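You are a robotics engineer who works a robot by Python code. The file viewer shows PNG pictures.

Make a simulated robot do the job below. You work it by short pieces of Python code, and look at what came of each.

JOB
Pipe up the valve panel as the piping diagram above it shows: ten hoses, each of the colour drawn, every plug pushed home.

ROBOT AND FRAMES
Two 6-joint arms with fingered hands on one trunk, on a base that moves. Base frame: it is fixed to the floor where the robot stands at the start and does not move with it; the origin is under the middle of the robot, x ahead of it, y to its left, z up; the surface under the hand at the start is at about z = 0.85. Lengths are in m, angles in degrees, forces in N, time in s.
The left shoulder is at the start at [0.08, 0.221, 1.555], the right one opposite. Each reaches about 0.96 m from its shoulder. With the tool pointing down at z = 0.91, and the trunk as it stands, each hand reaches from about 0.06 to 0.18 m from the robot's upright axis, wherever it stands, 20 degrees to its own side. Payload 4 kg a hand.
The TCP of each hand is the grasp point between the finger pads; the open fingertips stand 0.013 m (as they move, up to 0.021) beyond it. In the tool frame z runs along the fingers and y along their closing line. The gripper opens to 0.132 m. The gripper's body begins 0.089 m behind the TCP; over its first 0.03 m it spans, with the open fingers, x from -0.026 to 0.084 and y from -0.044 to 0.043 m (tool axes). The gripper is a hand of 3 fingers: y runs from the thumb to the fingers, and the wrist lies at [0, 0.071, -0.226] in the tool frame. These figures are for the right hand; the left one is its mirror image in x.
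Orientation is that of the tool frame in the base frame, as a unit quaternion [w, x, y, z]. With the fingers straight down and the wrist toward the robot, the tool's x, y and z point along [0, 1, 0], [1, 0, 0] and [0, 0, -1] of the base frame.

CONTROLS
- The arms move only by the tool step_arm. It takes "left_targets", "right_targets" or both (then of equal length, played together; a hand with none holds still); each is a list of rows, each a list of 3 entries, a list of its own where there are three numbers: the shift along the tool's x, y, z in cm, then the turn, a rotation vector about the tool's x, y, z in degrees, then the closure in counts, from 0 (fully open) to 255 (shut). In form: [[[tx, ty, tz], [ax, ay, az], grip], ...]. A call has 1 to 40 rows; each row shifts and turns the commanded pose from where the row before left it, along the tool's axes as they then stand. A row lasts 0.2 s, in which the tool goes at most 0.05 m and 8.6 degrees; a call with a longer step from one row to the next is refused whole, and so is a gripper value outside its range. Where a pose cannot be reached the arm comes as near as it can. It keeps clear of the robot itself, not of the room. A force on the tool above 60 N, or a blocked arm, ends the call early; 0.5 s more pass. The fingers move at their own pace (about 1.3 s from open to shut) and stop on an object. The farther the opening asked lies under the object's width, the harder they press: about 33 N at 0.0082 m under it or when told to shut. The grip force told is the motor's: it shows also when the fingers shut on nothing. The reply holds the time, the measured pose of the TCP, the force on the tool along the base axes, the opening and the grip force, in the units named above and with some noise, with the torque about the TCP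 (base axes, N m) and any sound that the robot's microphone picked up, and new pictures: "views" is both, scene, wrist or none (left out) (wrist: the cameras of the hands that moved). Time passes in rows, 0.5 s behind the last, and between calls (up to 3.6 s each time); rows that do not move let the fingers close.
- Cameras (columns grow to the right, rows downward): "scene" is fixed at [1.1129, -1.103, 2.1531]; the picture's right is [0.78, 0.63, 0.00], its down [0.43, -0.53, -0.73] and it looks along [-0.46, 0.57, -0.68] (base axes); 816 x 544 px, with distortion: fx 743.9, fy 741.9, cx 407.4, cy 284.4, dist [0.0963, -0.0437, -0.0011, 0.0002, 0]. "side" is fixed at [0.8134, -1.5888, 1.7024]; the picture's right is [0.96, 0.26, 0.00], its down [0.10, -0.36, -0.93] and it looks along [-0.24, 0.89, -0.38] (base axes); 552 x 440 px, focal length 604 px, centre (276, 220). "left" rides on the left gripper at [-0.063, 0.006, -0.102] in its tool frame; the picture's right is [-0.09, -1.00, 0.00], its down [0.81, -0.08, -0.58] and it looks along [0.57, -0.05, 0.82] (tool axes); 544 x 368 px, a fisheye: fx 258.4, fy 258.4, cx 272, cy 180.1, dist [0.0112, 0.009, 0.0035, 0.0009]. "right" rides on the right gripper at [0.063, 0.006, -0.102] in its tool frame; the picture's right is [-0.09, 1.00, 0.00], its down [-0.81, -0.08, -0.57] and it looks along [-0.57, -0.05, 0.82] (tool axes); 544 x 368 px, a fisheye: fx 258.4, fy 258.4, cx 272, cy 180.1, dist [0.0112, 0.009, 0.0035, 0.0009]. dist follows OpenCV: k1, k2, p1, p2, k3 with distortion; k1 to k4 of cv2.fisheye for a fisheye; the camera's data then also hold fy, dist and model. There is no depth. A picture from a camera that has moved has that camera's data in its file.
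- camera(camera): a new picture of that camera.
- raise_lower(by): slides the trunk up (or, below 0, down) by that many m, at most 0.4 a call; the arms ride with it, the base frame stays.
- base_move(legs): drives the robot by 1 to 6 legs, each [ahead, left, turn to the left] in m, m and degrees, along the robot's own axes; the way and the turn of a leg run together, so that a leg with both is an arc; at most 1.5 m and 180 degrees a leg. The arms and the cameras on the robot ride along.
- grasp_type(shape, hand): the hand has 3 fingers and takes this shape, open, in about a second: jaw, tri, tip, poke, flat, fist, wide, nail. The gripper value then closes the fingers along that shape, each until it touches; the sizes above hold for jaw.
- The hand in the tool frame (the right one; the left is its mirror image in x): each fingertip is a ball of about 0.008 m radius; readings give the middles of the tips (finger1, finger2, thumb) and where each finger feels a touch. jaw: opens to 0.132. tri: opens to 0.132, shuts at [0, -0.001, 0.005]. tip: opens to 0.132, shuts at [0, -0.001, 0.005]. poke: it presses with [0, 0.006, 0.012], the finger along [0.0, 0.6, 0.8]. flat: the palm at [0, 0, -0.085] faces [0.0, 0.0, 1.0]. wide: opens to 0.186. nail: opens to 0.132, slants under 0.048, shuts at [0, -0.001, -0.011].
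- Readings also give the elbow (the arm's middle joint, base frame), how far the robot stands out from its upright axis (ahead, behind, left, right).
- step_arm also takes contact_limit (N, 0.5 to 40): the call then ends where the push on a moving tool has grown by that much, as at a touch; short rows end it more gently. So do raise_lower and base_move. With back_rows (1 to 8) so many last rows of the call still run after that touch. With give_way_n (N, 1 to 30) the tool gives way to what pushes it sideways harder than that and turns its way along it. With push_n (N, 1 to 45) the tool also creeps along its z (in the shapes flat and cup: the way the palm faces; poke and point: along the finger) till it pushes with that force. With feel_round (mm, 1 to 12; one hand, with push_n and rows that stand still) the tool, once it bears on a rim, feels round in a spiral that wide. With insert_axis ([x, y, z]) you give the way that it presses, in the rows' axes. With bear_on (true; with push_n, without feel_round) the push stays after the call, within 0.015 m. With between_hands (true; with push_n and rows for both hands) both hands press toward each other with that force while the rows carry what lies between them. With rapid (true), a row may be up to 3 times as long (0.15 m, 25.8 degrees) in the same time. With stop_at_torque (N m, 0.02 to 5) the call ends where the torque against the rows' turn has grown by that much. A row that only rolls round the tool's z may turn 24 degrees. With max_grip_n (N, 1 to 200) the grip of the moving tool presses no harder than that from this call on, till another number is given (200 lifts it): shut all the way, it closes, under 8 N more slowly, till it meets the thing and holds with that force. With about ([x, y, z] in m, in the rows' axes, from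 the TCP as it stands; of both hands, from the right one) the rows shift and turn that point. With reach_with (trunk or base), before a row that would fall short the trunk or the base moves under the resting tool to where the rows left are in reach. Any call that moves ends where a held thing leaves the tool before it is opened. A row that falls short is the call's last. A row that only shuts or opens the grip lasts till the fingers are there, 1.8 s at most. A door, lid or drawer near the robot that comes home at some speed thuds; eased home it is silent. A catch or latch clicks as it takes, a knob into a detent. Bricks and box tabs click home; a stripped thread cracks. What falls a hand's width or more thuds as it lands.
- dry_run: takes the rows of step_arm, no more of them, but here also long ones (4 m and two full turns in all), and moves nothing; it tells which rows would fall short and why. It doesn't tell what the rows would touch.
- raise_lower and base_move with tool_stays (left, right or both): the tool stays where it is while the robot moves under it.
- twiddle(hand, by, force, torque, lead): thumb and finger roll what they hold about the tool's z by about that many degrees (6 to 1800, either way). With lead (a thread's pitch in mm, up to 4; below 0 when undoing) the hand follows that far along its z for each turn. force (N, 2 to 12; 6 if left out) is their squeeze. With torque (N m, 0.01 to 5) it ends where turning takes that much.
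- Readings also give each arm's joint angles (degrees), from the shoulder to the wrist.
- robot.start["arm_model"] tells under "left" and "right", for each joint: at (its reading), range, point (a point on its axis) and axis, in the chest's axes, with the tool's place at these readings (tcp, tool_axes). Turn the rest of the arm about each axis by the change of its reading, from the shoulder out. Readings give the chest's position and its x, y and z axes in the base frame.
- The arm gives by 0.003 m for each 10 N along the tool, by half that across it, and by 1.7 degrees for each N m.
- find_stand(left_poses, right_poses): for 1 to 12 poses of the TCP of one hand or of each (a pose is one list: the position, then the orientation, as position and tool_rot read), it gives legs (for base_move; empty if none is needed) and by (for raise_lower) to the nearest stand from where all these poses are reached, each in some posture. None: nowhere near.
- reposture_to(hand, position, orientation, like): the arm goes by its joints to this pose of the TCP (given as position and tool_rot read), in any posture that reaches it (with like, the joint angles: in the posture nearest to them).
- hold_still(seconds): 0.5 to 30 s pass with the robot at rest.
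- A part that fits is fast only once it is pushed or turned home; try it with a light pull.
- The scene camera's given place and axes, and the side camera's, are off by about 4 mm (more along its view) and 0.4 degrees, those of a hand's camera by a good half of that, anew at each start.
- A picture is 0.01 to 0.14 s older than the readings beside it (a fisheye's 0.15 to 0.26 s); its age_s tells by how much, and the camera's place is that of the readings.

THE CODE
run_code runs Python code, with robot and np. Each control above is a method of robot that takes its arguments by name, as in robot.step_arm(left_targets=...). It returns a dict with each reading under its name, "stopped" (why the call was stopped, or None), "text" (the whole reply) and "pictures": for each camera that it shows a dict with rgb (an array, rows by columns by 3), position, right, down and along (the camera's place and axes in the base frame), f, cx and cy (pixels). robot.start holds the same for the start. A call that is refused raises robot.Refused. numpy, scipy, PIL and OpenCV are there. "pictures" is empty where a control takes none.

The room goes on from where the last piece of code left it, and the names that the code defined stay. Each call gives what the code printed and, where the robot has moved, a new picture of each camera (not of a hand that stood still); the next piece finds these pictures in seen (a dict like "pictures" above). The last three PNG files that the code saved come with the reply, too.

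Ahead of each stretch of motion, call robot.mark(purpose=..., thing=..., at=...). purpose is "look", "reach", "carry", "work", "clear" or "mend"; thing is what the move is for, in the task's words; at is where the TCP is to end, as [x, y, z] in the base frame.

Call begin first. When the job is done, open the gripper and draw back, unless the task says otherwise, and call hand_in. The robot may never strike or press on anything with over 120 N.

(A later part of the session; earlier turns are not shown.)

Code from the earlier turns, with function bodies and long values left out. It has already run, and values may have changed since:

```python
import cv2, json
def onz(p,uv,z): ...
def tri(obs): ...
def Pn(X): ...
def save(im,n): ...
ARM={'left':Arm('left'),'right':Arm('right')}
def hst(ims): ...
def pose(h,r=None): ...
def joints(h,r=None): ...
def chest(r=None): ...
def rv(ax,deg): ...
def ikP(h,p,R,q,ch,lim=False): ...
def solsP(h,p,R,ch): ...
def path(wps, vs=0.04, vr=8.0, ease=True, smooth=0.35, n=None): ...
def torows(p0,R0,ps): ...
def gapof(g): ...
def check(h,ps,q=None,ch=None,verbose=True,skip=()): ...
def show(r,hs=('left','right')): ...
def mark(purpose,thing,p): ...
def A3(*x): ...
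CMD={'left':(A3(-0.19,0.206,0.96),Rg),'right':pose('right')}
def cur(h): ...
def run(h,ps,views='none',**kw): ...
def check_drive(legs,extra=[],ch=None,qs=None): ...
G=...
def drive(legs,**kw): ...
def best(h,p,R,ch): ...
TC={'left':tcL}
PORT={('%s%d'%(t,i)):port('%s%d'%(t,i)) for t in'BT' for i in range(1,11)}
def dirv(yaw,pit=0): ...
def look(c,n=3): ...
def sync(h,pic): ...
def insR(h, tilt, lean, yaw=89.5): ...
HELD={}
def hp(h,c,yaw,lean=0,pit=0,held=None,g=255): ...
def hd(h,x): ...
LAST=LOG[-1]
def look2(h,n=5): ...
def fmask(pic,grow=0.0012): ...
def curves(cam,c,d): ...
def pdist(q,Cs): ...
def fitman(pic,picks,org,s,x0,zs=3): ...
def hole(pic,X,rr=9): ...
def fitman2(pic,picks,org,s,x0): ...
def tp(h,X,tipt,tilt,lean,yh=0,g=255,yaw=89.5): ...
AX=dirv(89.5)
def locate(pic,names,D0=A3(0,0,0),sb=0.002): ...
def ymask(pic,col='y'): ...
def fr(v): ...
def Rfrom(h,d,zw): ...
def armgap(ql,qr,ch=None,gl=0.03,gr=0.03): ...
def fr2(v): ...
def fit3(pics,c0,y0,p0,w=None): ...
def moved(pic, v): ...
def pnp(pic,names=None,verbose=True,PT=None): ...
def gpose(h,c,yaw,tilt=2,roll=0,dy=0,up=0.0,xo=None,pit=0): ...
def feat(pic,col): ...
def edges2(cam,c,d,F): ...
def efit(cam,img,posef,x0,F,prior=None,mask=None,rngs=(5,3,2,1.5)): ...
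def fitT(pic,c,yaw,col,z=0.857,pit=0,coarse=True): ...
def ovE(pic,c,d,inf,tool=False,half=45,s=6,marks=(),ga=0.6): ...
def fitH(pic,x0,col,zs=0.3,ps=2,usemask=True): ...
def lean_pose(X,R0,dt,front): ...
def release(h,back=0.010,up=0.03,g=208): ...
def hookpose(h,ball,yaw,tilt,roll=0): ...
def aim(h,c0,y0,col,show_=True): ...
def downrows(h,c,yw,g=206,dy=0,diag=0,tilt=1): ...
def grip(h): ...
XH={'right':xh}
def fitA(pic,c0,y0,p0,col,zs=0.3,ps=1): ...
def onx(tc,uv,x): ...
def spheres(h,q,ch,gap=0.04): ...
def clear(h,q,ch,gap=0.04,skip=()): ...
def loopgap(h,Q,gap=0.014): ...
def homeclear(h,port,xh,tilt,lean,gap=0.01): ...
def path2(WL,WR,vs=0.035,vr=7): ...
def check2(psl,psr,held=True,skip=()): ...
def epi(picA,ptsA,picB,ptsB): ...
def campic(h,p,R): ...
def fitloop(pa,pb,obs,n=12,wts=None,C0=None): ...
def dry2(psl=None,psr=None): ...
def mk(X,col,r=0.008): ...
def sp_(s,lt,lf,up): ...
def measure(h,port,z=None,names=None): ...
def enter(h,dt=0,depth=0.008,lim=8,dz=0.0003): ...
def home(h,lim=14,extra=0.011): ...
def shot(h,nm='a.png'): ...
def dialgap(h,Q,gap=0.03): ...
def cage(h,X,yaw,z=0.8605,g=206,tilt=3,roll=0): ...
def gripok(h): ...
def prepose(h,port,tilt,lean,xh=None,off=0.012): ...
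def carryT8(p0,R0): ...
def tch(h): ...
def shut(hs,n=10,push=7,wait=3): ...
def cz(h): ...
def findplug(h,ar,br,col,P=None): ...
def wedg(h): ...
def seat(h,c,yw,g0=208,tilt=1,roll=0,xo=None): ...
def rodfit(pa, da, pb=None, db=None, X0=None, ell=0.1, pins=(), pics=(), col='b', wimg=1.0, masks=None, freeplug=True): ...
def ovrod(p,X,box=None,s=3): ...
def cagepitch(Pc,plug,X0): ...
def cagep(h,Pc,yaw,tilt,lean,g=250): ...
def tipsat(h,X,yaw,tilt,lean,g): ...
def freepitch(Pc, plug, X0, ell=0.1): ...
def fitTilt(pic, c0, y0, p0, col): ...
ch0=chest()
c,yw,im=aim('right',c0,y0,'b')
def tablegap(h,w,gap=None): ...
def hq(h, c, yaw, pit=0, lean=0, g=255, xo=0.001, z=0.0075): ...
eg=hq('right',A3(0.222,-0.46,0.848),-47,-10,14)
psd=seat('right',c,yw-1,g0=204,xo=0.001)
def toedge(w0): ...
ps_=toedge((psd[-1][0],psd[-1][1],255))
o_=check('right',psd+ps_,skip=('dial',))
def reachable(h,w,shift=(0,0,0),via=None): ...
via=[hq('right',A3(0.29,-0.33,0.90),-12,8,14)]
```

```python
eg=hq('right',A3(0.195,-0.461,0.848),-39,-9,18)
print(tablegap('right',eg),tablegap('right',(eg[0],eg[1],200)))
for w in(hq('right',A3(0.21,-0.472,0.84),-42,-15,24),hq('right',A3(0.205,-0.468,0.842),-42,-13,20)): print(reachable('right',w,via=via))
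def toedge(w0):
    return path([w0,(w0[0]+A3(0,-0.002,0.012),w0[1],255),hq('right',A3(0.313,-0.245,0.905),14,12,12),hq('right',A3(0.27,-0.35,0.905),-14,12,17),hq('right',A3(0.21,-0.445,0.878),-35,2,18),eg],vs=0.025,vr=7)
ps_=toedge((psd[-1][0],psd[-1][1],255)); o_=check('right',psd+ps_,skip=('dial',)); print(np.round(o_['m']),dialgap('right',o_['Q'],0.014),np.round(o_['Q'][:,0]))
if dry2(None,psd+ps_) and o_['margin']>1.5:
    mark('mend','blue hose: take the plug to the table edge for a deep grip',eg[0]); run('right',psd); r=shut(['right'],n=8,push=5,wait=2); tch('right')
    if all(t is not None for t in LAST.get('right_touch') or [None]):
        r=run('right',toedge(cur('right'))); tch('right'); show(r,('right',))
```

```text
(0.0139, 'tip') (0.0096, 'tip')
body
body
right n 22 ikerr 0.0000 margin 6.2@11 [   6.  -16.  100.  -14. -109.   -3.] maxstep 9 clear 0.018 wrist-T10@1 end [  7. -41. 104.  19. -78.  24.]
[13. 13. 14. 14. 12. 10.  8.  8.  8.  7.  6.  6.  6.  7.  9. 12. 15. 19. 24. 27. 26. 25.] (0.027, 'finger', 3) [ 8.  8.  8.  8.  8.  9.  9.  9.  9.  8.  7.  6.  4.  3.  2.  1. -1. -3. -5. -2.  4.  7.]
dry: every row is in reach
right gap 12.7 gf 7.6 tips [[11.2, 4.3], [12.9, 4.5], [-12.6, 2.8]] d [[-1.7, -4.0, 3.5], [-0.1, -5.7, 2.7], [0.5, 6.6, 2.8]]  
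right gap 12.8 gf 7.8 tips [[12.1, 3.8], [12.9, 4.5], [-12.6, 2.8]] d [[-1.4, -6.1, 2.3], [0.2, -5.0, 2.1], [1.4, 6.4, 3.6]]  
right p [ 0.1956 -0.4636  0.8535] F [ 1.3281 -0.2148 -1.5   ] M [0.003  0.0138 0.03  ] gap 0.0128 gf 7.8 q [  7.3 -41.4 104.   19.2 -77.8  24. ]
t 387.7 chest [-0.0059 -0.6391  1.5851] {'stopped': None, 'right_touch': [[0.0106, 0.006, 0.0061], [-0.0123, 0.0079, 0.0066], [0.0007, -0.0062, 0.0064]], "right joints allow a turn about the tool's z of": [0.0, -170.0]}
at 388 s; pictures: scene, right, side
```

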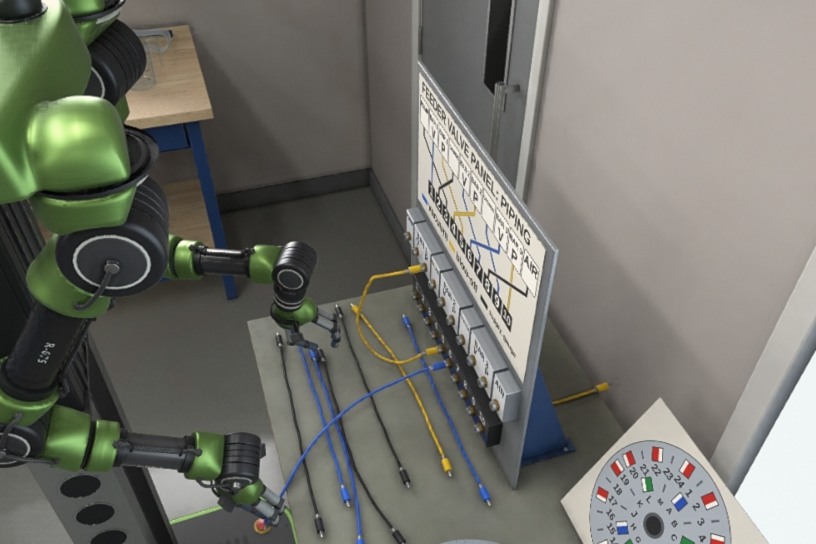

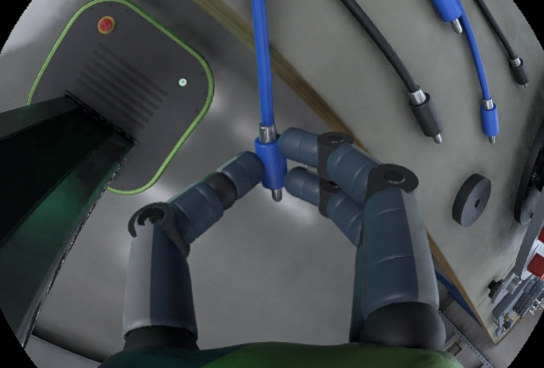

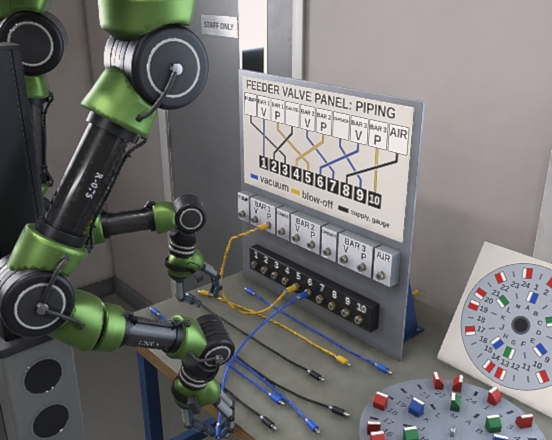

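```python
p1,R1,_=cur('right'); r=run('right',[(p1,R1,225),(p1,R1,198),(p1,R1,198)]); tch('right')
```

```text
right gap 29.6 gf 0.1 tips [[21.7, 5.0], [22.8, 4.5], [-25.1, 4.1]] d [None, None, None]
at 389 s; pictures: scene, right, side
```

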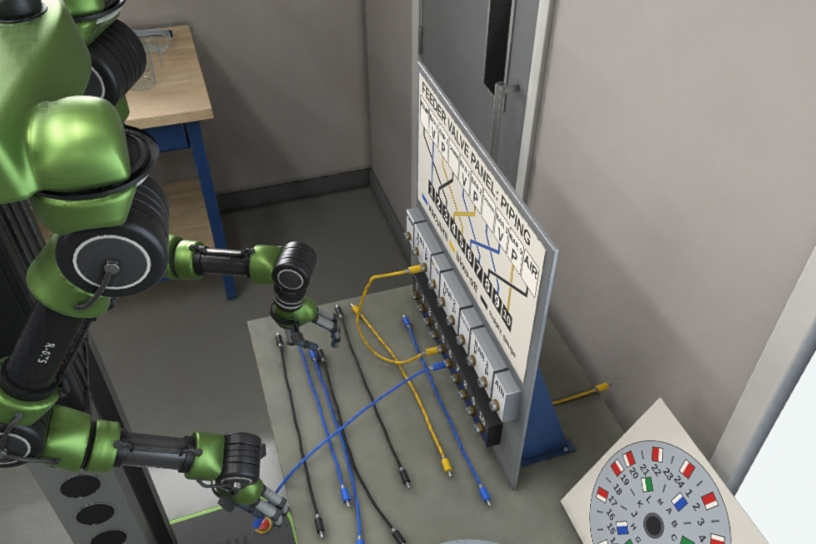

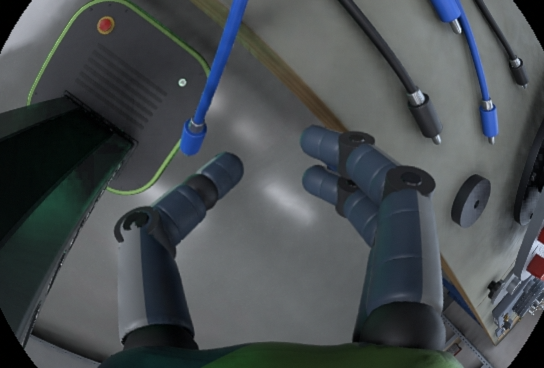

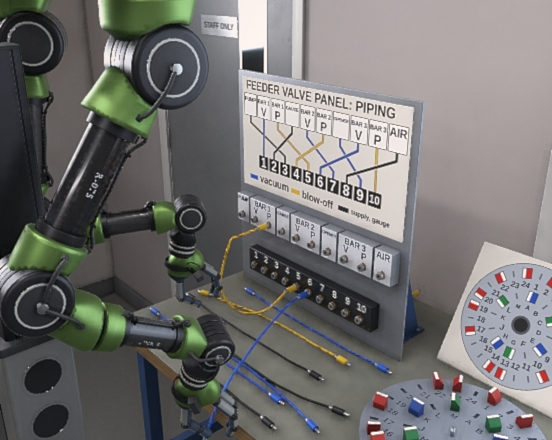

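```python
P=look2('right',7); sync('right',P); S1=look('scene',5); D1=look('side',5); pt,Rt=P['tcp']
ims=[]
for z_ in(5,8,11,14):
    xh,inf=fitH(P,[-1-(z_-8)*0.6,-2,z_,0,3],'b',ps=4); cc,dd=hd('right',xh); print(np.round(xh,1),inf['bloom'],inf['rms'],pt+Rt@cc)
save(hst([ovE(P,cc,dd,inf,True,half=60,s=6),cv2.resize(G(S1['rgb'])[470:544,230:320],None,fx=9,fy=9,interpolation=cv2.INTER_CUBIC)]),'a.png')
```

```text
[-1.2 -2.9  5.   1.3  5.4] 0.78 0.91 [ 0.1931 -0.4649  0.8483]
[-1.  -2.8  8.   2.9 14.1] 0.57 0.91 [ 0.1933 -0.4636  0.8455]
[-1.1 -3.  11.   1.2 20.6] 0.76 0.79 [ 0.1935 -0.4628  0.8427]
[-3.4 -3.2 14.   1.9 19.1] 1.08 0.78 [ 0.1953 -0.4634  0.8394]
at 391 s; pictures: a.png
```

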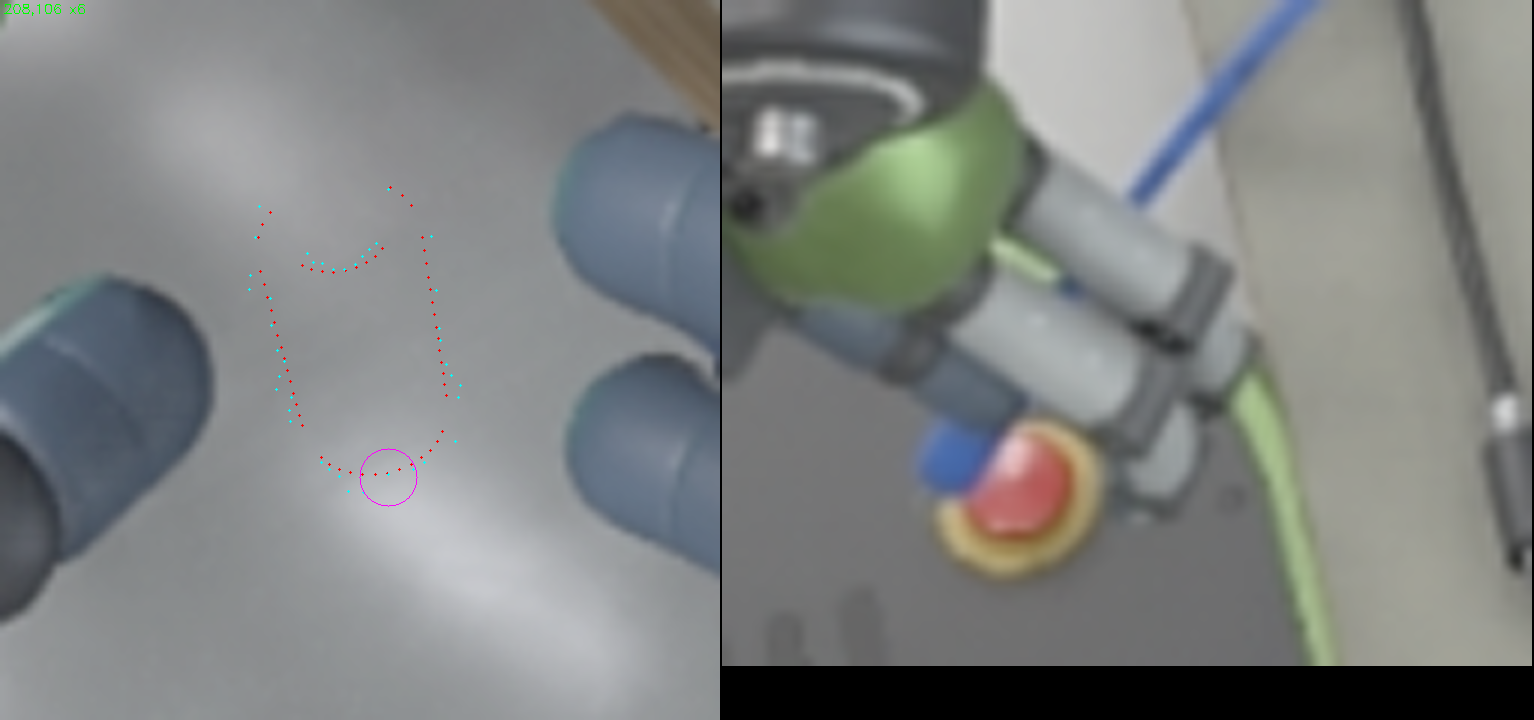

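```python
im=cv2.resize(G(P['rgb'],0.7)[40:180,150:270],None,fx=6,fy=6,interpolation=cv2.INTER_CUBIC); save(hst([im,cv2.resize(G(D1['rgb'])[370:440,170:260],None,fx=9,fy=9,interpolation=cv2.INTER_CUBIC)]),'a.png')
def centroid(p,box,col,th):
    f=feat(p,col)[box[1]:box[3],box[0]:box[2]]; m=(f>th).astype(np.uint8); dt=cv2.distanceTransform(m,cv2.DIST_L2,5); k_=dt>0.75*dt.max(); yy,xx=np.nonzero(k_); return np.array([xx.mean()+box[0],yy.mean()+box[1]]),dt.max()
u1,w1=centroid(P,(170,115,225,170),'b',45); print(u1,w1); u2=np.array([230+(965-722)/9,470+450/9]); 
X_,e_=tri([(P,u1),(S1,u2)]); X_=Pn(X_); print(X_,e_,np.linalg.norm(X_-Pn(P['position'])))
for dz_ in(-0.006,-0.003,0,0.003,0.006):
    c0=Pn(onz(P,u1,X_[2]+dz_)) if abs(onz(P,u1,X_[2]+dz_)[1])>0.6 else onz(P,u1,X_[2]+dz_)
    c,yw,pit,inf=fitA(P,c0,-62,-30,'b',ps=12); print(c,round(yw,1),round(pit,1),inf['bloom'],inf['rms'])
save(ovE(P,c,dirv(yw,pit),inf,half=45,s=8),'b.png')
```

```text
[186.  138.6] 10.984499
[ 0.1609 -0.4895  0.7867] [array([ 1.1, -0.9]), array([-0.5, -0. ])] 0.18400965945284414
[ 0.1604 -0.4878  0.7807] -68.2 -49.6 1.31 0.28
[ 0.16   -0.4872  0.7837] -68.3 -49.6 1.15 0.26
[ 0.1596 -0.4865  0.7867] -68.3 -49.5 0.98 0.23
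[ 0.1592 -0.4859  0.7897] -68.4 -49.5 0.81 0.21
[ 0.1588 -0.4853  0.7927] -68.4 -49.5 0.62 0.19
at 391 s; pictures: a.png, b.png
```

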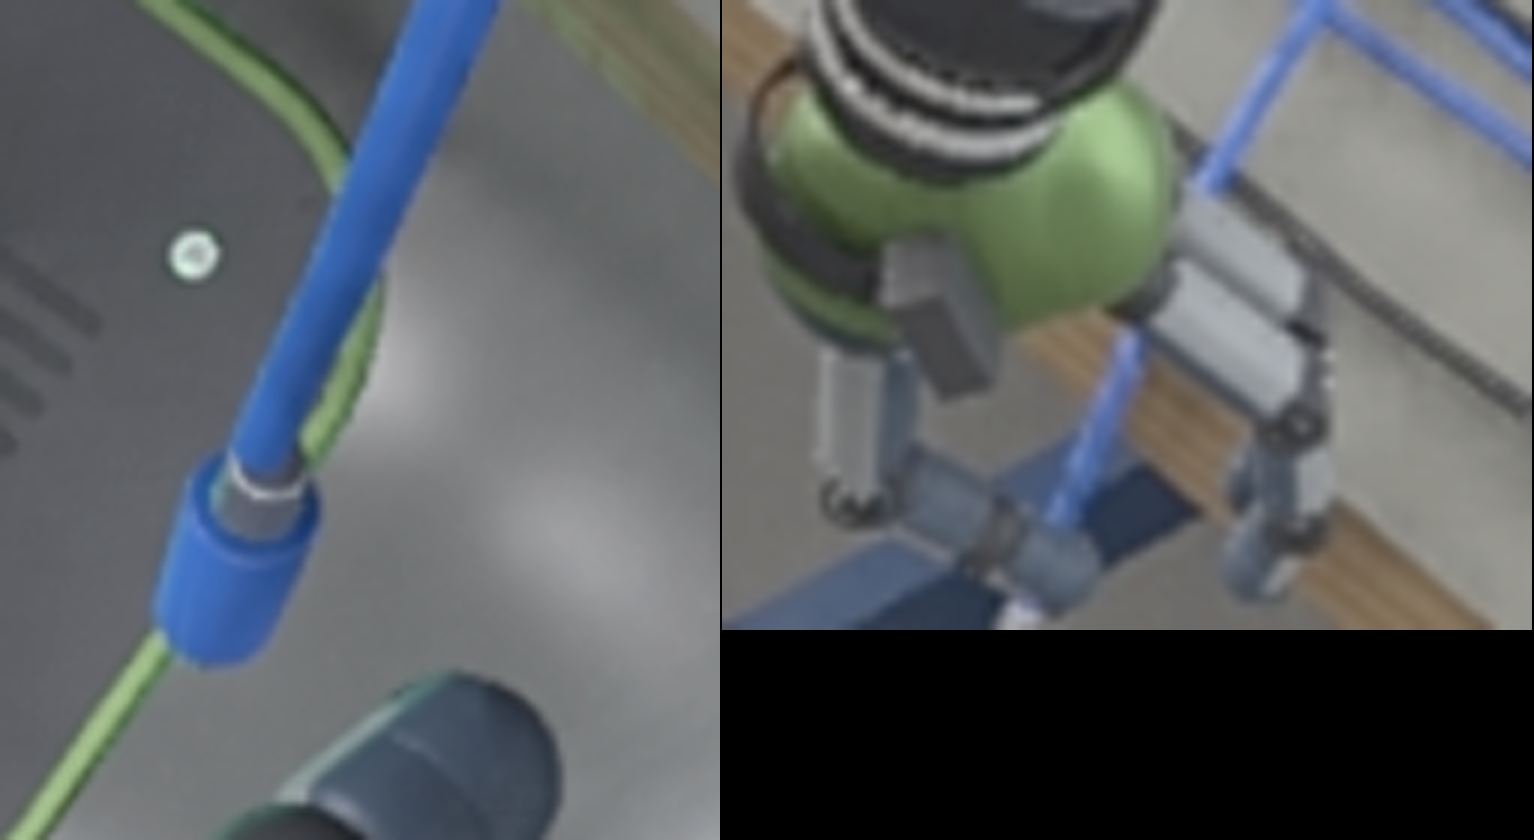

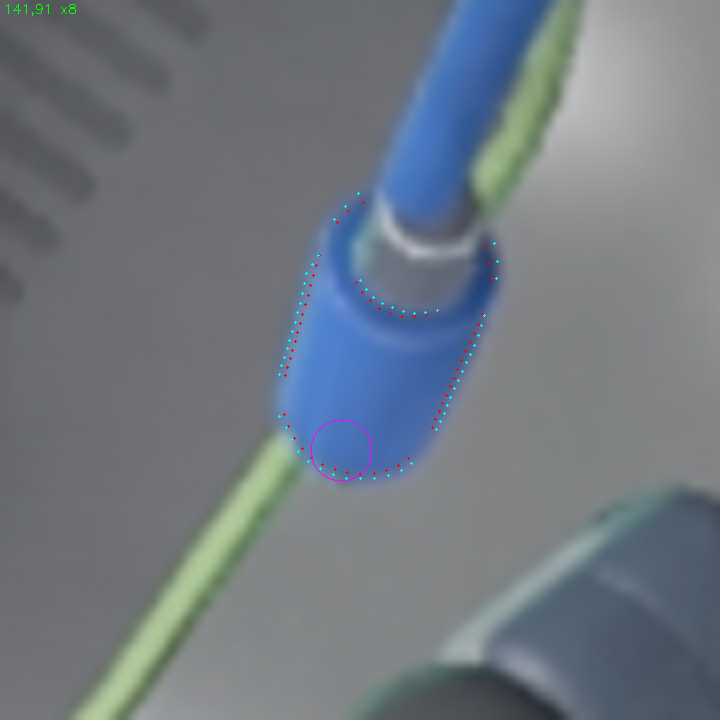

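```python
for z_ in(0.795,0.798,0.801):
    c0=onz(P,u1,z_); c0=Pn(c0) if abs(c0[1])>0.6 else c0
    c,yw,pit,inf=fitA(P,c0,-68,-49,'b',ps=12); print(c,round(yw,1),round(pit,1),inf['bloom'],inf['rms'])
c=A3(0.1582,-0.4843,0.7975); yw=-68.4
for pit_ in(-49,-40):
  for ln in(0,15,30,45,60):
    w=hq('right',c,yw,pit_,ln,200,0.0055,0.004); S_=solsP('right',w[0],w[1],chest()); q_,e_=ikP('right',w[0],w[1],joints('right'),chest())
    print(pit_,ln,np.round(q_),'m',int(ARM['right'].margin(q_)),'e %.3f'%e_,reachable('right',w),tablegap('right',w) if best('right',w[0],w[1],chest()) is not None else None)
print(ARM['right'].rng)
```

```text
[ 0.1585 -0.4848  0.795 ] -68.5 -49.5 0.47 0.18
[ 0.1581 -0.4842  0.798 ] -68.5 -49.5 0.28 0.18
[ 0.1577 -0.4836  0.801 ] -68.5 -49.4 0.07 0.18
-49 0 [ 128.  -24.   67.  -15. -102.  -72.] m -20 e 0.000 body (0.0337, 'tip')
-49 15 [-12. -41.  70. 115. -36. -37.] m 24 e 0.000 body None
-49 30 [ 22. -42.  67. 100. -40. -48.] m 23 e 0.000 body None
-49 45 [ 43. -41.  59. 107. -41. -71.] m 24 e 0.000 far (0.0471, 'tip')
-49 60 [ 57. -37.  43. 123. -48. -99.] m 29 e 0.000 far (0.045, 'tip')
-40 0 [ 117.  -29.   76.   -9. -100.  -60.] m -9 e 0.000 body (0.0321, 'tip')
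-40 15 [ -8. -43.  79.  88. -33.  -9.] m 22 e 0.000 body None
-40 30 [ 33. -45.  76.  73. -40. -29.] m 20 e 0.000 far (0.0397, 'tip')
-40 45 [ 52. -45.  68.  86. -36. -59.] m 20 e 0.000 far (0.0438, 'tip')
-40 60 [ 63. -41.  53. 114. -38. -97.] m 24 e 0.000 far (0.0473, 'tip')
[[-107.  107.]
 [ -66.  124.]
 [   2.  147.]
 [-164.  164.]
 [-115.  115.]
 [-172.  172.]]
at 391 s; pictures: scene, side
```

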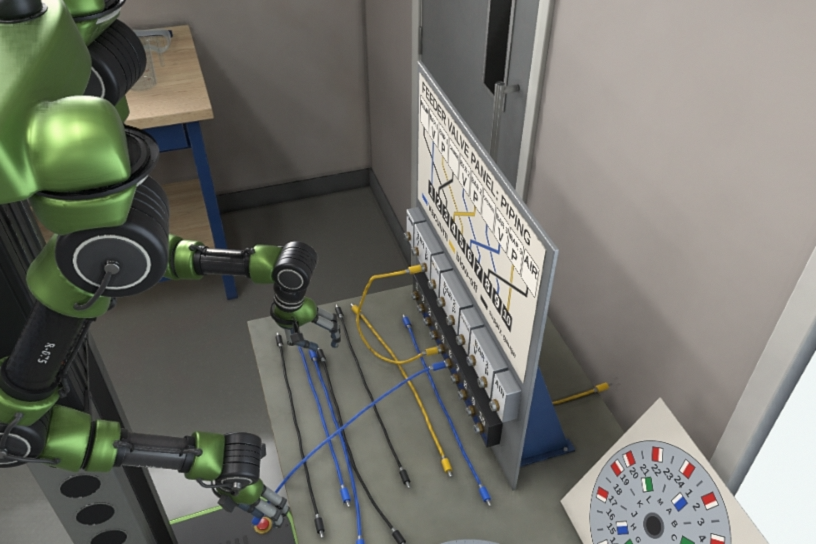

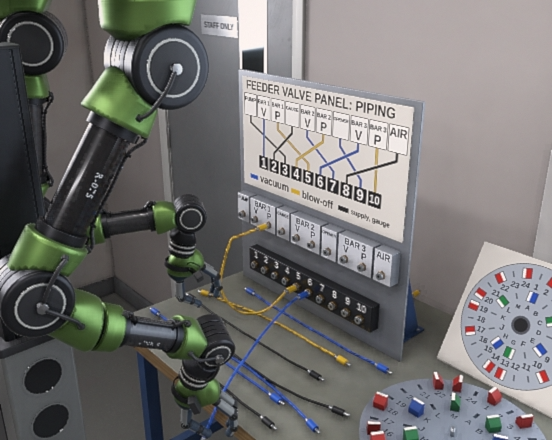

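```python
def reach2(h,w,shift):
    # reachability of a pose from a stand moved by -shift; the way there is led through a neutral pose
    mid=(A3(0.25 if h=='right' else -0.25,-0.30,0.93),insR(h,0,15,-10 if h=='right' else 190),200)
    t=robot.dry_run(**{h+'_targets':torows(*CMD[h],[mid,(w[0]+A3(*shift),w[1],w[2])])})['text']
    return 'ok' if 'every row is in reach' in t else ('body' if 'body' in t else 'far')
for db_,dz_ in((0.08,0.05),(0.12,0.08),(0.16,0.12),(0.2,0.05)):
    ch_=(chest()[0]-A3(0,db_,dz_),chest()[1]); out=[]
    for pit_,ln in((-49,10),(-49,20),(-49,35),(-40,20)):
        w=hq('right',c,yw,pit_,ln,200,0.0055,0.004); S_=solsP('right',w[0],w[1],ch_); q_=best('right',w[0],w[1],ch_)
        out.append((reach2('right',w,(0,db_,dz_)),None if q_ is None else np.round(q_).astype(int).tolist()))
    print(db_,dz_,out); out=[]
    for h,port,ln in(('right','T8',13),('right','T6',15),('left','T5',15),('left','T1',15),('left','B4',3),('right','B7',7),('right','B8',35),('right','B10',20),('left','B1',20)):
        w=prepose(h,port,3,ln,xh=A3(5.5*(1 if h=='left' else -1),0,4,0,0),off=-0.013); q_=best(h,w[0],w[1],ch_); out.append((port,None if q_ is None else (int(ARM[h].margin(q_)),int(q_[2]))))
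    for h,X_,yw_ in(('right',(0.2,-0.17),0),('right',(0.325,-0.237),5),('right',(0.204,-0.316),0),('right',(0.25,-0.378),0),('left',(-0.28,-0.16),200),('left',(-0.165,-0.275),180)):
        p_,R_=gpose(h,A3(*X_,0.857),yw_,1,0,up=0.003); q_=best(h,p_,R_,ch_); out.append((X_,None if q_ is None else (int(ARM[h].margin(q_)),int(q_[2]))))
    print('    ',out)
```

```text
0.08 0.05 [('body', [87, -37, 85, 28, -98, -41]), ('body', None), ('far', [-115, -33, 83, -58, -63, -145]), ('body', [-41, -42, 93, 44, -10, 61])]
     [('T8', (6, 74)), ('T6', (5, 66)), ('T5', (6, 64)), ('T1', (12, 74)), ('B4', (24, 26)), ('B7', (26, 37)), ('B8', (33, 50)), ('B10', (30, 54)), ('B1', (32, 50)), ((0.2, -0.17), (4, 38)), ((0.325, -0.237), (-2, 60)), ((0.204, -0.316), (-9, 80)), ((0.25, -0.378), (-9, 90)), ((-0.28, -0.16), (9, 27)), ((-0.165, -0.275), (-6, 70))]
0.12 0.08 [('body', [42, -38, 93, 55, -78, -11]), ('body', [0, -42, 94, 75, -37, 2]), ('far', [-79, -37, 91, -67, -40, -166]), ('ok', [-11, -41, 99, 53, -34, 33])]
     [('T8', (8, 65)), ('T6', (7, 55)), ('T5', (9, 53)), ('T1', (12, 65)), ('B4', None), ('B7', None), ('B8', (35, 40)), ('B10', (31, 44)), ('B1', (34, 40)), ((0.2, -0.17), (6, 26)), ((0.325, -0.237), (-4, 56)), ((0.204, -0.316), (-12, 78)), ((0.25, -0.378), (-14, 90)), ((-0.28, -0.16), None), ((-0.165, -0.275), (-9, 67))]
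0.16 0.12 [('body', [25, -37, 101, 60, -71, 4]), ('body', [0, -41, 102, 64, -40, 16]), ('ok', [-49, -38, 100, -49, -21, 156]), ('ok', [-6, -39, 107, 46, -43, 40])]
     [('T8', (9, 54)), ('T6', (11, 42)), ('T5', (13, 38)), ('T1', (14, 54)), ('B4', None), ('B7', None), ('B8', (23, 25)), ('B10', (29, 31)), ('B1', (20, 22)), ((0.2, -0.17), None), ((0.325, -0.237), (-6, 52)), ((0.204, -0.316), (-17, 77)), ((0.25, -0.378), (-20, 90)), ((-0.28, -0.16), None), ((-0.165, -0.275), (-13, 64))]
0.2 0.05 [('body', [18, -26, 82, 66, -61, 0]), ('ok', [1, -29, 83, 72, -38, 5]), ('ok', [-33, -28, 81, -43, -6, 141]), ('ok', [-4, -29, 89, 52, -40, 30])]
     [('T8', None), ('T6', None), ('T5', None), ('T1', None), ('B4', None), ('B7', None), ('B8', None), ('B10', None), ('B1', None), ((0.2, -0.17), None), ((0.325, -0.237), None), ((0.204, -0.316), (0, 50)), ((0.25, -0.378), (-6, 68)), ((-0.28, -0.16), None), ((-0.165, -0.275), (14, 17))]
at 391 s; pictures: scene, side
```

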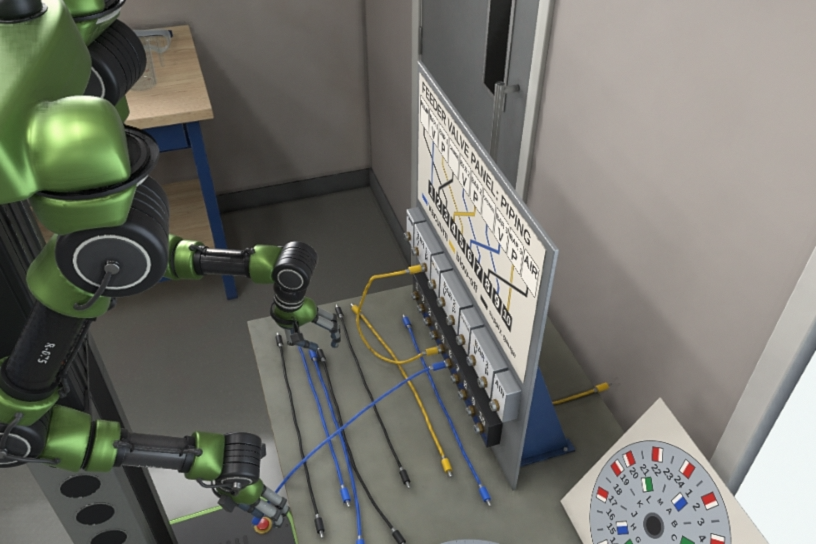

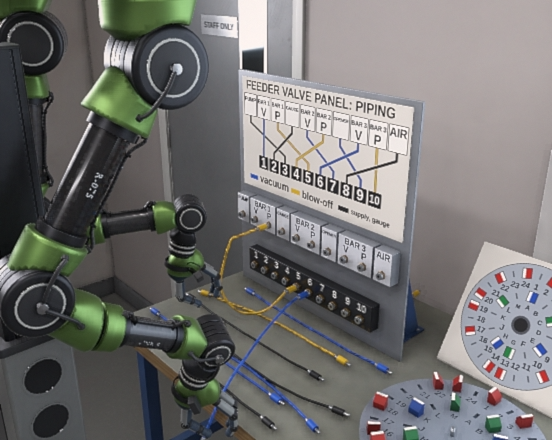

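```python
c=A3(0.1581,-0.4842,0.798); yw=-68.5; pit=-49.5
hd0=np.degrees(np.arctan2(chest()[1][1,0],chest()[1][0,0])); print(chest()[0],hd0)
legs=[[-0.21,0.0,0.0]]; ch_=check_drive(legs)
gp=hq('right',c,yw,pit,21,195,0.0055,0.0038); hv=(gp[0]-0.025*gp[1][:,2],gp[1],195)
q_=best('right',gp[0],gp[1],ch_); print(q_,ARM['right'].margin(q_),reach2('right',gp,(0,0.21,0)),reach2('right',hv,(0,0.21,0)))
mark('mend','blue hose: stand back to take its hanging plug',hv[0]); r=drive(legs); print(r['stopped'],chest()[0],pose('right')[0])
psr=path([cur('right'),(hv[0]-0.04*gp[1][:,2]+A3(0.005,0,0.005),hq('right',c,-62,-40,20)[1],195),hv],vs=0.03,vr=6.5)
o_=check('right',psr); print(np.round(o_['Q'][::2]))
if dry2(None,psr) and o_['margin']>2 and o_['step']<25:
    mark('mend','blue hose: take its hanging plug',gp[0]); r=run('right',psr); show(r,('right',))
```

```text
[-0.0058 -0.639   1.5851] 90.61180883824827
left clear (0.1703, 'hand', 'table') 0 end tcp [-0.0997 -0.4899  0.9661]
right clear (0.1049, 'cam', 'table') 0 end tcp [ 0.1967 -0.6778  0.8549]
base [(array([-0.0035, -0.849 ]), np.float64(90.6))]
[ -2.573  -21.9338  67.6558  86.082  -32.465   -9.3053] 44.06617318047921 ok ok
None [-0.0042 -0.8464  1.5855] [ 0.1965 -0.671   0.8543]
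right n 10 ikerr 0.0000 margin 25.4@0 [  9. -41. 103.  20. -77.  23.] maxstep 12 clear 0.129 cam-table@9 end [ -4. -27.  74.  85. -32.  -7.]
[[  9. -41. 103.  20. -77.  23.]
 [ 11. -39. 101.  29. -70.  20.]
 [ 10. -36.  96.  40. -60.  19.]
 [  4. -33.  89.  55. -47.  15.]
 [ -2. -28.  76.  78. -34.  -1.]]
dry: every row is in reach
right p [ 0.1566 -0.5016  0.8183] F [ 0.0056  0.3605 -0.8   ] M [-0.0114 -0.0192 -0.01  ] gap 0.0316 gf 0.2 q [ -4.6 -27.   73.9  85.5 -30.9  -7. ]
t 395.6 chest [-0.0047 -0.8443  1.5839] {'stopped': None, "right joints allow a turn about the tool's z of": [40.0, -290.0]}
at 396 s; pictures: scene, right, left, side
```

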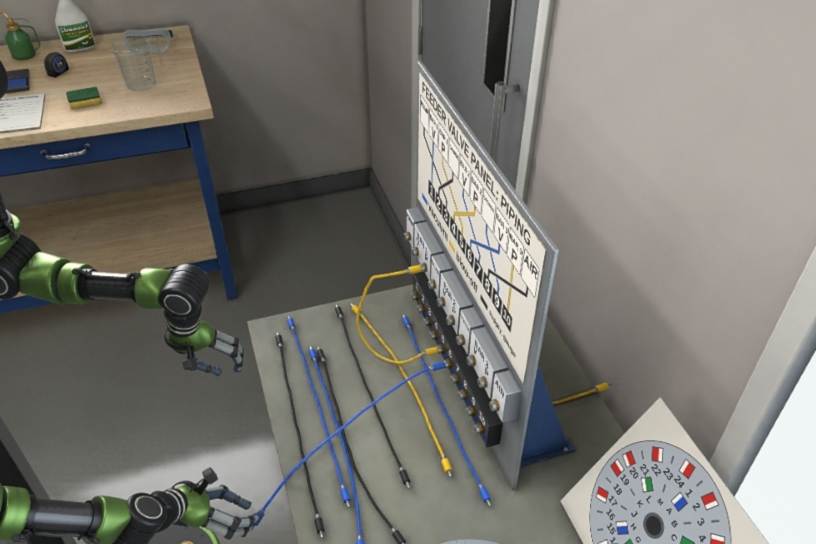

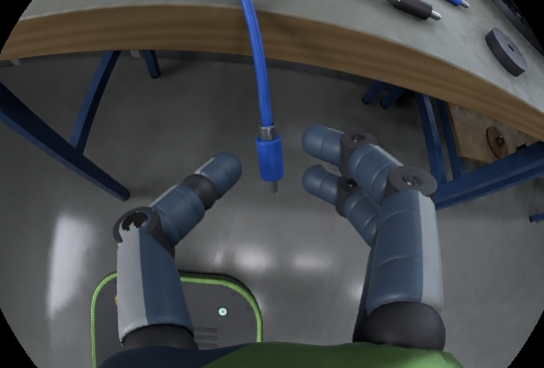

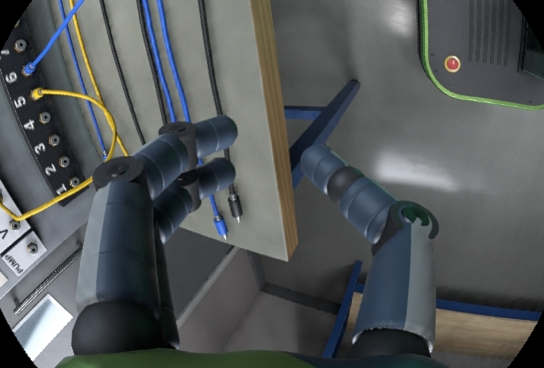

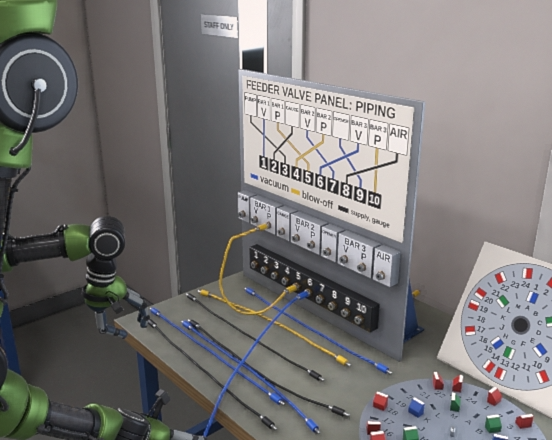

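```python
def aimair(h,c,yw,pit,col,b0=0.33,half_=60):
    # free-hanging plug: depth from its apparent size (edge bloom b0 is known from table picks)
    P=look2(h,7); sync(h,P); pt,Rt=P['tcp']; sx=1 if h=='left' else -1; cam=np.array(TC[h]['position'])
    cc=Rt.T@(c-pt); dd=Rt.T@dirv(yw,pit); x0=np.r_[cc*1000,np.degrees(np.arctan2(dd[1],sx*dd[0])),np.degrees(np.arcsin(dd[2]))]
    out=[]
    for it in range(4):
        xh,inf=fitH(P,x0,col,ps=8); out.append((round(xh[2],1),inf['bloom'],inf['rms']))
        rr=xh[:3]/1000-cam; dist=np.linalg.norm(rr); wpx=258*0.007/dist
        x0=xh.copy(); x0[:3]=(cam+rr*(wpx/(wpx+np.clip(0.62*(inf['bloom']-b0),-1,1))))*1000
    cc,dd=hd(h,xh); d=Rt@dd; c=pt+Rt@cc; print(h,'tool',np.round(xh,1),out,'plug',c,'yaw %.1f pitch %.1f'%(np.degrees(np.arctan2(d[1],d[0])),np.degrees(np.arcsin(d[2]))))
    return c,np.degrees(np.arctan2(d[1],d[0])),np.degrees(np.arcsin(d[2])),ovE(P,cc,dd,inf,True,half=half_,s=6)
c2,yw2,pit2,im=aimair('right',c,yw,pit,'b'); save(im,'a.png')
```

```text
right tool [-8.5 -2.5 27.3  0.1 -0.3] [(np.float64(27.3), np.float64(0.33), 0.2), (np.float64(27.4), np.float64(0.34), 0.2), (np.float64(27.4), np.float64(0.34), 0.2), (np.float64(27.3), np.float64(0.34), 0.2)] plug [ 0.1581 -0.4853  0.7964] yaw -68.4 pitch -49.0
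at 396 s; pictures: a.png
```

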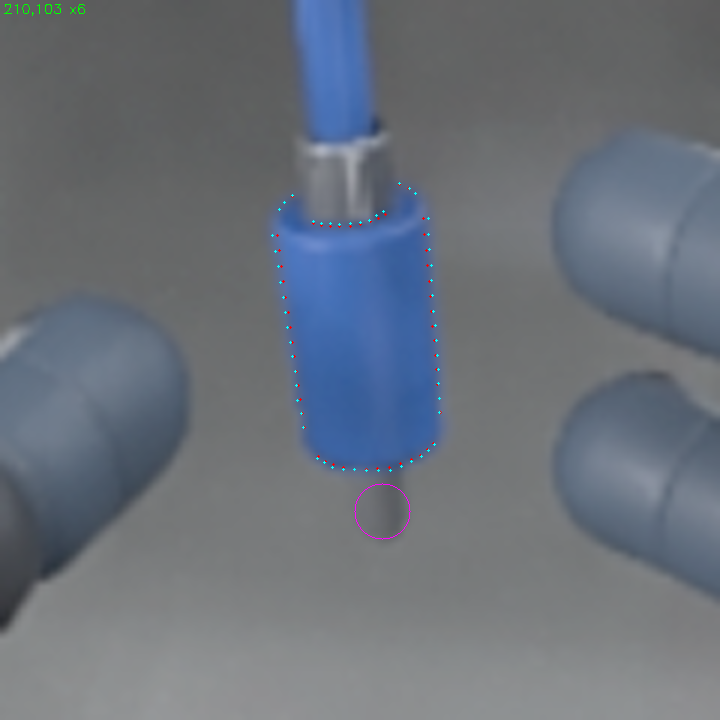

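```python
c=c2+A3(0,0.0002,0.0004); yw=yw2; pit=pit2
gp=hq('right',c,yw,pit,21,205,0.005,0.0033)
psr=path([cur('right'),gp],vs=0.009)+[gp,(gp[0],gp[1],255)]
r=run('right',psr,max_grip_n=13); tch('right'); print(cz('right'),wedg('right'))
```

```text
right gap 10.4 gf 13.0 tips [[11.5, 5.1], [12.2, 5.3], [-12.9, 2.6]] d [[-2.1, -6.5, -1.4], [0.1, -5.9, -1.3], [0.1, 5.6, 1.0]]  
3.725 -1.08288531296352
at 398 s; pictures: scene, right, side
```

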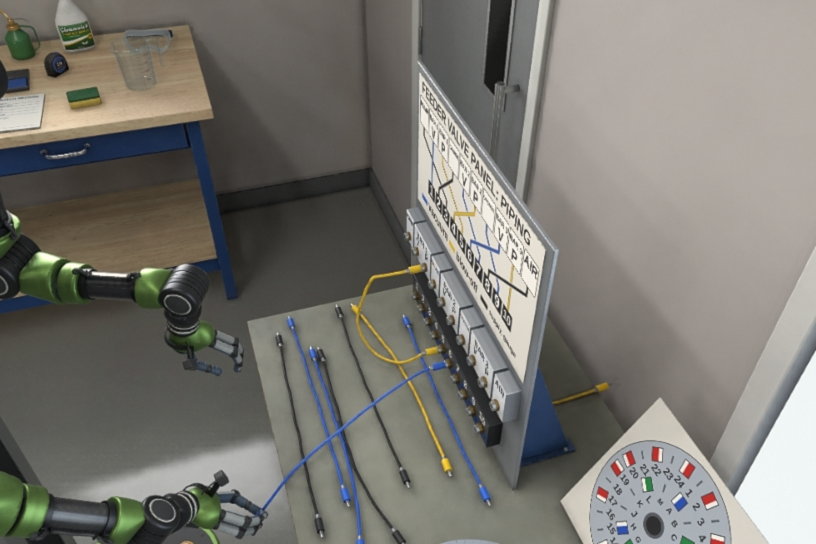

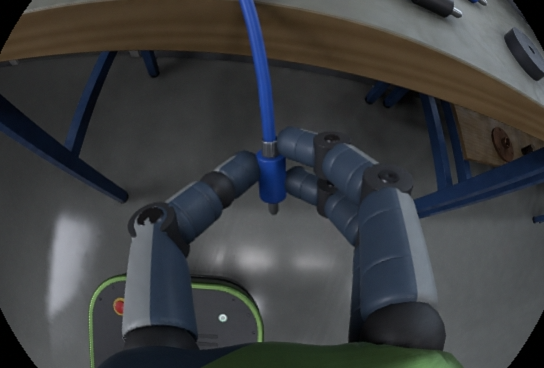

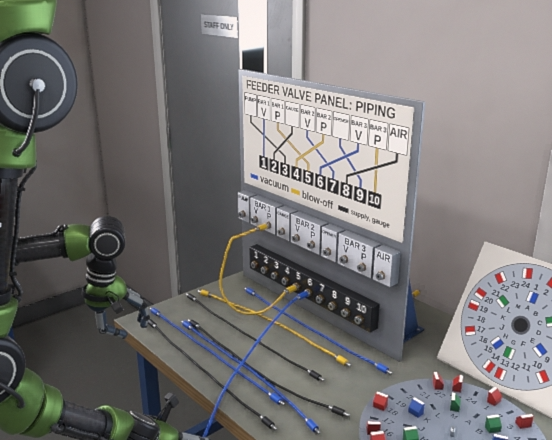

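```python
P=look2('right',7); sync('right',P)
for z_ in(2,3.5,5):
    xh,inf=fitH(P,[-5-(z_-3.5)*0.6,-1.5,z_,-2,0],'b',ps=3); print(np.round(xh,1),inf['bloom'],inf['rms'])
xh,inf=fitH(P,[-5,-1.5,3.5,-2,0],'b',ps=3); XH['right']=xh; HELD['right']=hd('right',xh)
save(ovE(P,*hd('right',xh),None,True,half=55,s=8,ga=0.6),'a.png')
```

```text
[-4.7 -1.   2.  -2.5 -0.5] -0.41 0.21
[-5.7 -1.1  3.5 -2.3 -0.7] -0.16 0.21
[-6.8 -1.2  5.  -2.1 -1. ] 0.08 0.22
at 398 s; pictures: a.png
```

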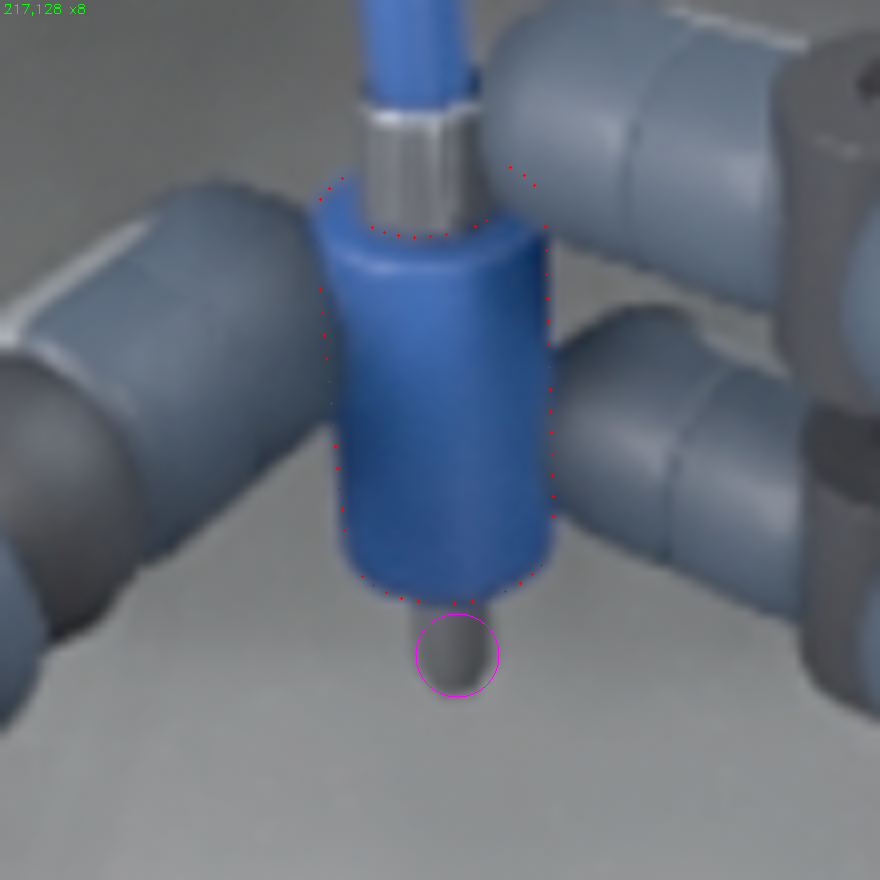

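```python
XH['right']=A3(-5.7,-1.1,3.5,-2.3,-0.7); HELD['right']=hd('right',XH['right'])
H_=lambda c,yaw,pit,ln: hp('right',A3(*c),yaw,ln,pit)
w3=H_((0.272,-0.35,0.945),14,8,18)
psr=path([cur('right'),H_((0.185,-0.467,0.868),-50,-15,20),H_((0.24,-0.41,0.925),-22,3,18),w3],vs=0.03,vr=7.5)
o_=check('right',psr,skip=('dial',)); print(np.round(o_['m']))
legs=[[0.193,0,0]]; ch_=check_drive(legs,qs=dict(left=joints('left'),right=o_['Q'][-1]))
if dry2(None,psr) and o_['margin']>2:
    mark('carry','blue hose, plug to BAR 3 V',PORT['T8']-0.04*AX); r=run('right',psr); tch('right'); print(wedg('right'))
    if abs(wedg('right'))<14:
        r=drive(legs); print(r['stopped'],chest()[0],pose('right')[0],r['clock']); tch('right'); print(wedg('right'))
        pre=prepose('right','T8',1.5,13)
        ps_=path([cur('right'),H_((0.205,-0.135,1.035),70,7,14),(pre[0]+A3(0.008,-0.016,-0.003),insR('right',4,13),255),pre],vs=0.025,vr=7)
        o_=check('right',ps_,skip=('dial',))
        if abs(wedg('right'))<14 and dry2(None,ps_) and o_['margin']>1.5 and o_['clear']>0.003:
            r=run('right',ps_); tch('right'); print(wedg('right'))
```

```text
right n 17 ikerr 0.0000 margin 2.9@12 [   3.   -0.   90.   -4. -112.    4.] maxstep 15 clear 0.084 tip-weight@16 end [   4.    3.   88.  -15. -110.  -21.]
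[43. 42. 42. 43. 45. 38. 30. 22. 15.  9.  5.  3.  3.  3.  4.  5.  5.]
left clear (0.1689, 'hand', 'table') 7 end tcp [-0.1043 -0.2925  0.9646]
right clear (0.0842, 'tip', 'weight') 0 end tcp [ 0.2636 -0.1588  0.9477]
base [(array([-0.0073, -0.6511]), np.float64(90.7))]
dry: every row is in reach
right gap 9.9 gf 10.8 tips [[11.5, 5.1], [12.2, 5.3], [-12.9, 2.6]] d [[-2.5, -5.8, -1.4], [1.2, -6.2, -0.9], [0.0, 5.2, 1.0]]  
-0.014704563930702186
None [-0.0068 -0.6467  1.5864] [ 0.2642 -0.1588  0.948 ] 405.3
right gap 9.9 gf 11.6 tips [[11.5, 5.1], [12.2, 5.3], [-12.9, 2.6]] d [[-2.5, -5.4, -1.5], [1.0, -5.9, -2.0], [-0.4, 5.7, 1.7]]  
-0.2589844211982033
right n 14 ikerr 0.0000 margin 4.9@3 [   1.    3.   94.  -22. -110.  -41.] maxstep 7 clear 0.025 tip-T8@13 end [ -11.   17.   92.  -29. -109.  -89.]
dry: every row is in reach
right gap 9.9 gf 10.4 tips [[11.5, 5.1], [12.2, 5.3], [-12.9, 2.6]] d [[-2.9, -6.0, -1.3], [1.4, -5.5, -0.4], [-0.5, 6.2, 1.9]]  
4.422692655450717
at 409 s; pictures: scene, right, left, side
```

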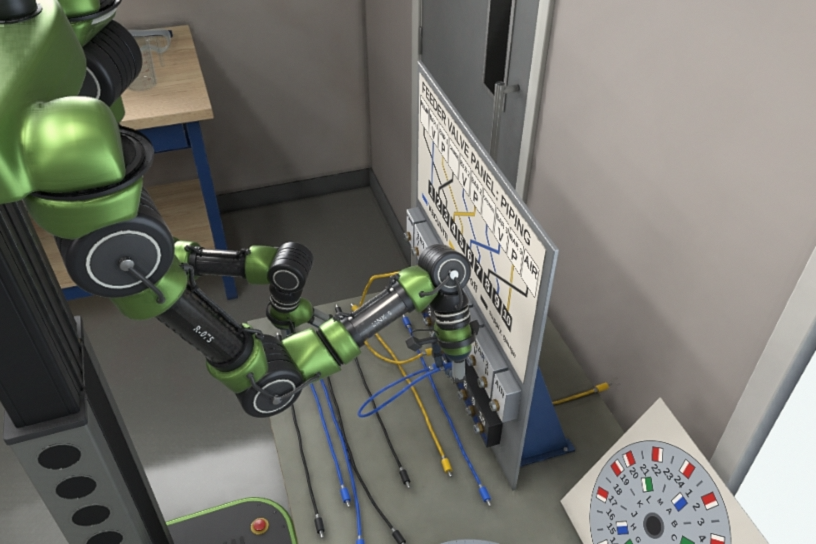

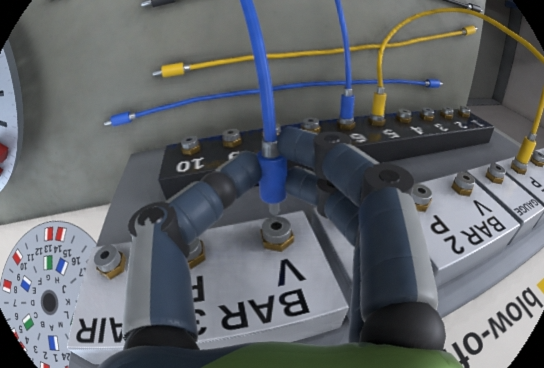

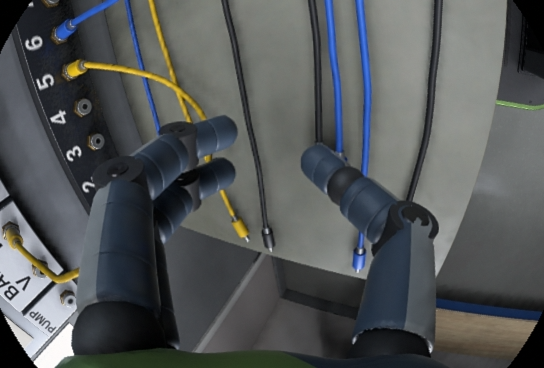

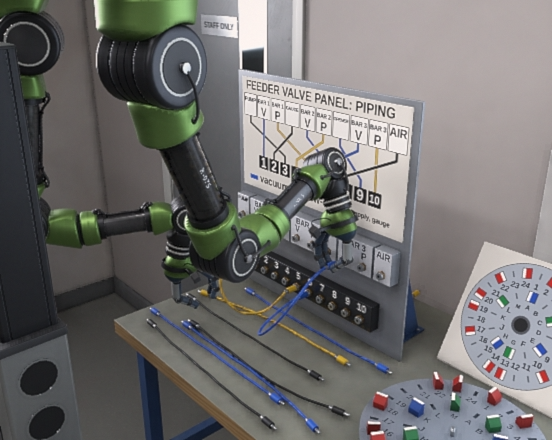

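```python
if abs(wedg('right'))<30 and pose('right')[0][2]>1.0: e=measure('right','T8',z=3.5)
```

```text
pnp [-1.1  0.2  0.8] [-0.26 -0.09 -0.07] sd [0.4 0.3 0.2] {'B7': (0.1, -0.1), 'B9': (0.0, -0.0), 'B10': (0.0, -0.1), 'T4': (-0.1, -0.0), 'T5': (-0.1, -0.0), 'T6': (0.0, 0.1), 'T8': (0.0, 0.0), 'T10': (-0.1, 0.1)}
held [-5.8 -0.8  3.5 -3.1  1.7] bloom 0.1 rms 0.33 hole [ 0.  0. -0.] tip-hole [  0.6 -11.5   0.2] yaw 88.8 pitch -0.6 tilt 1.4
at 409 s; pictures: a.png
```

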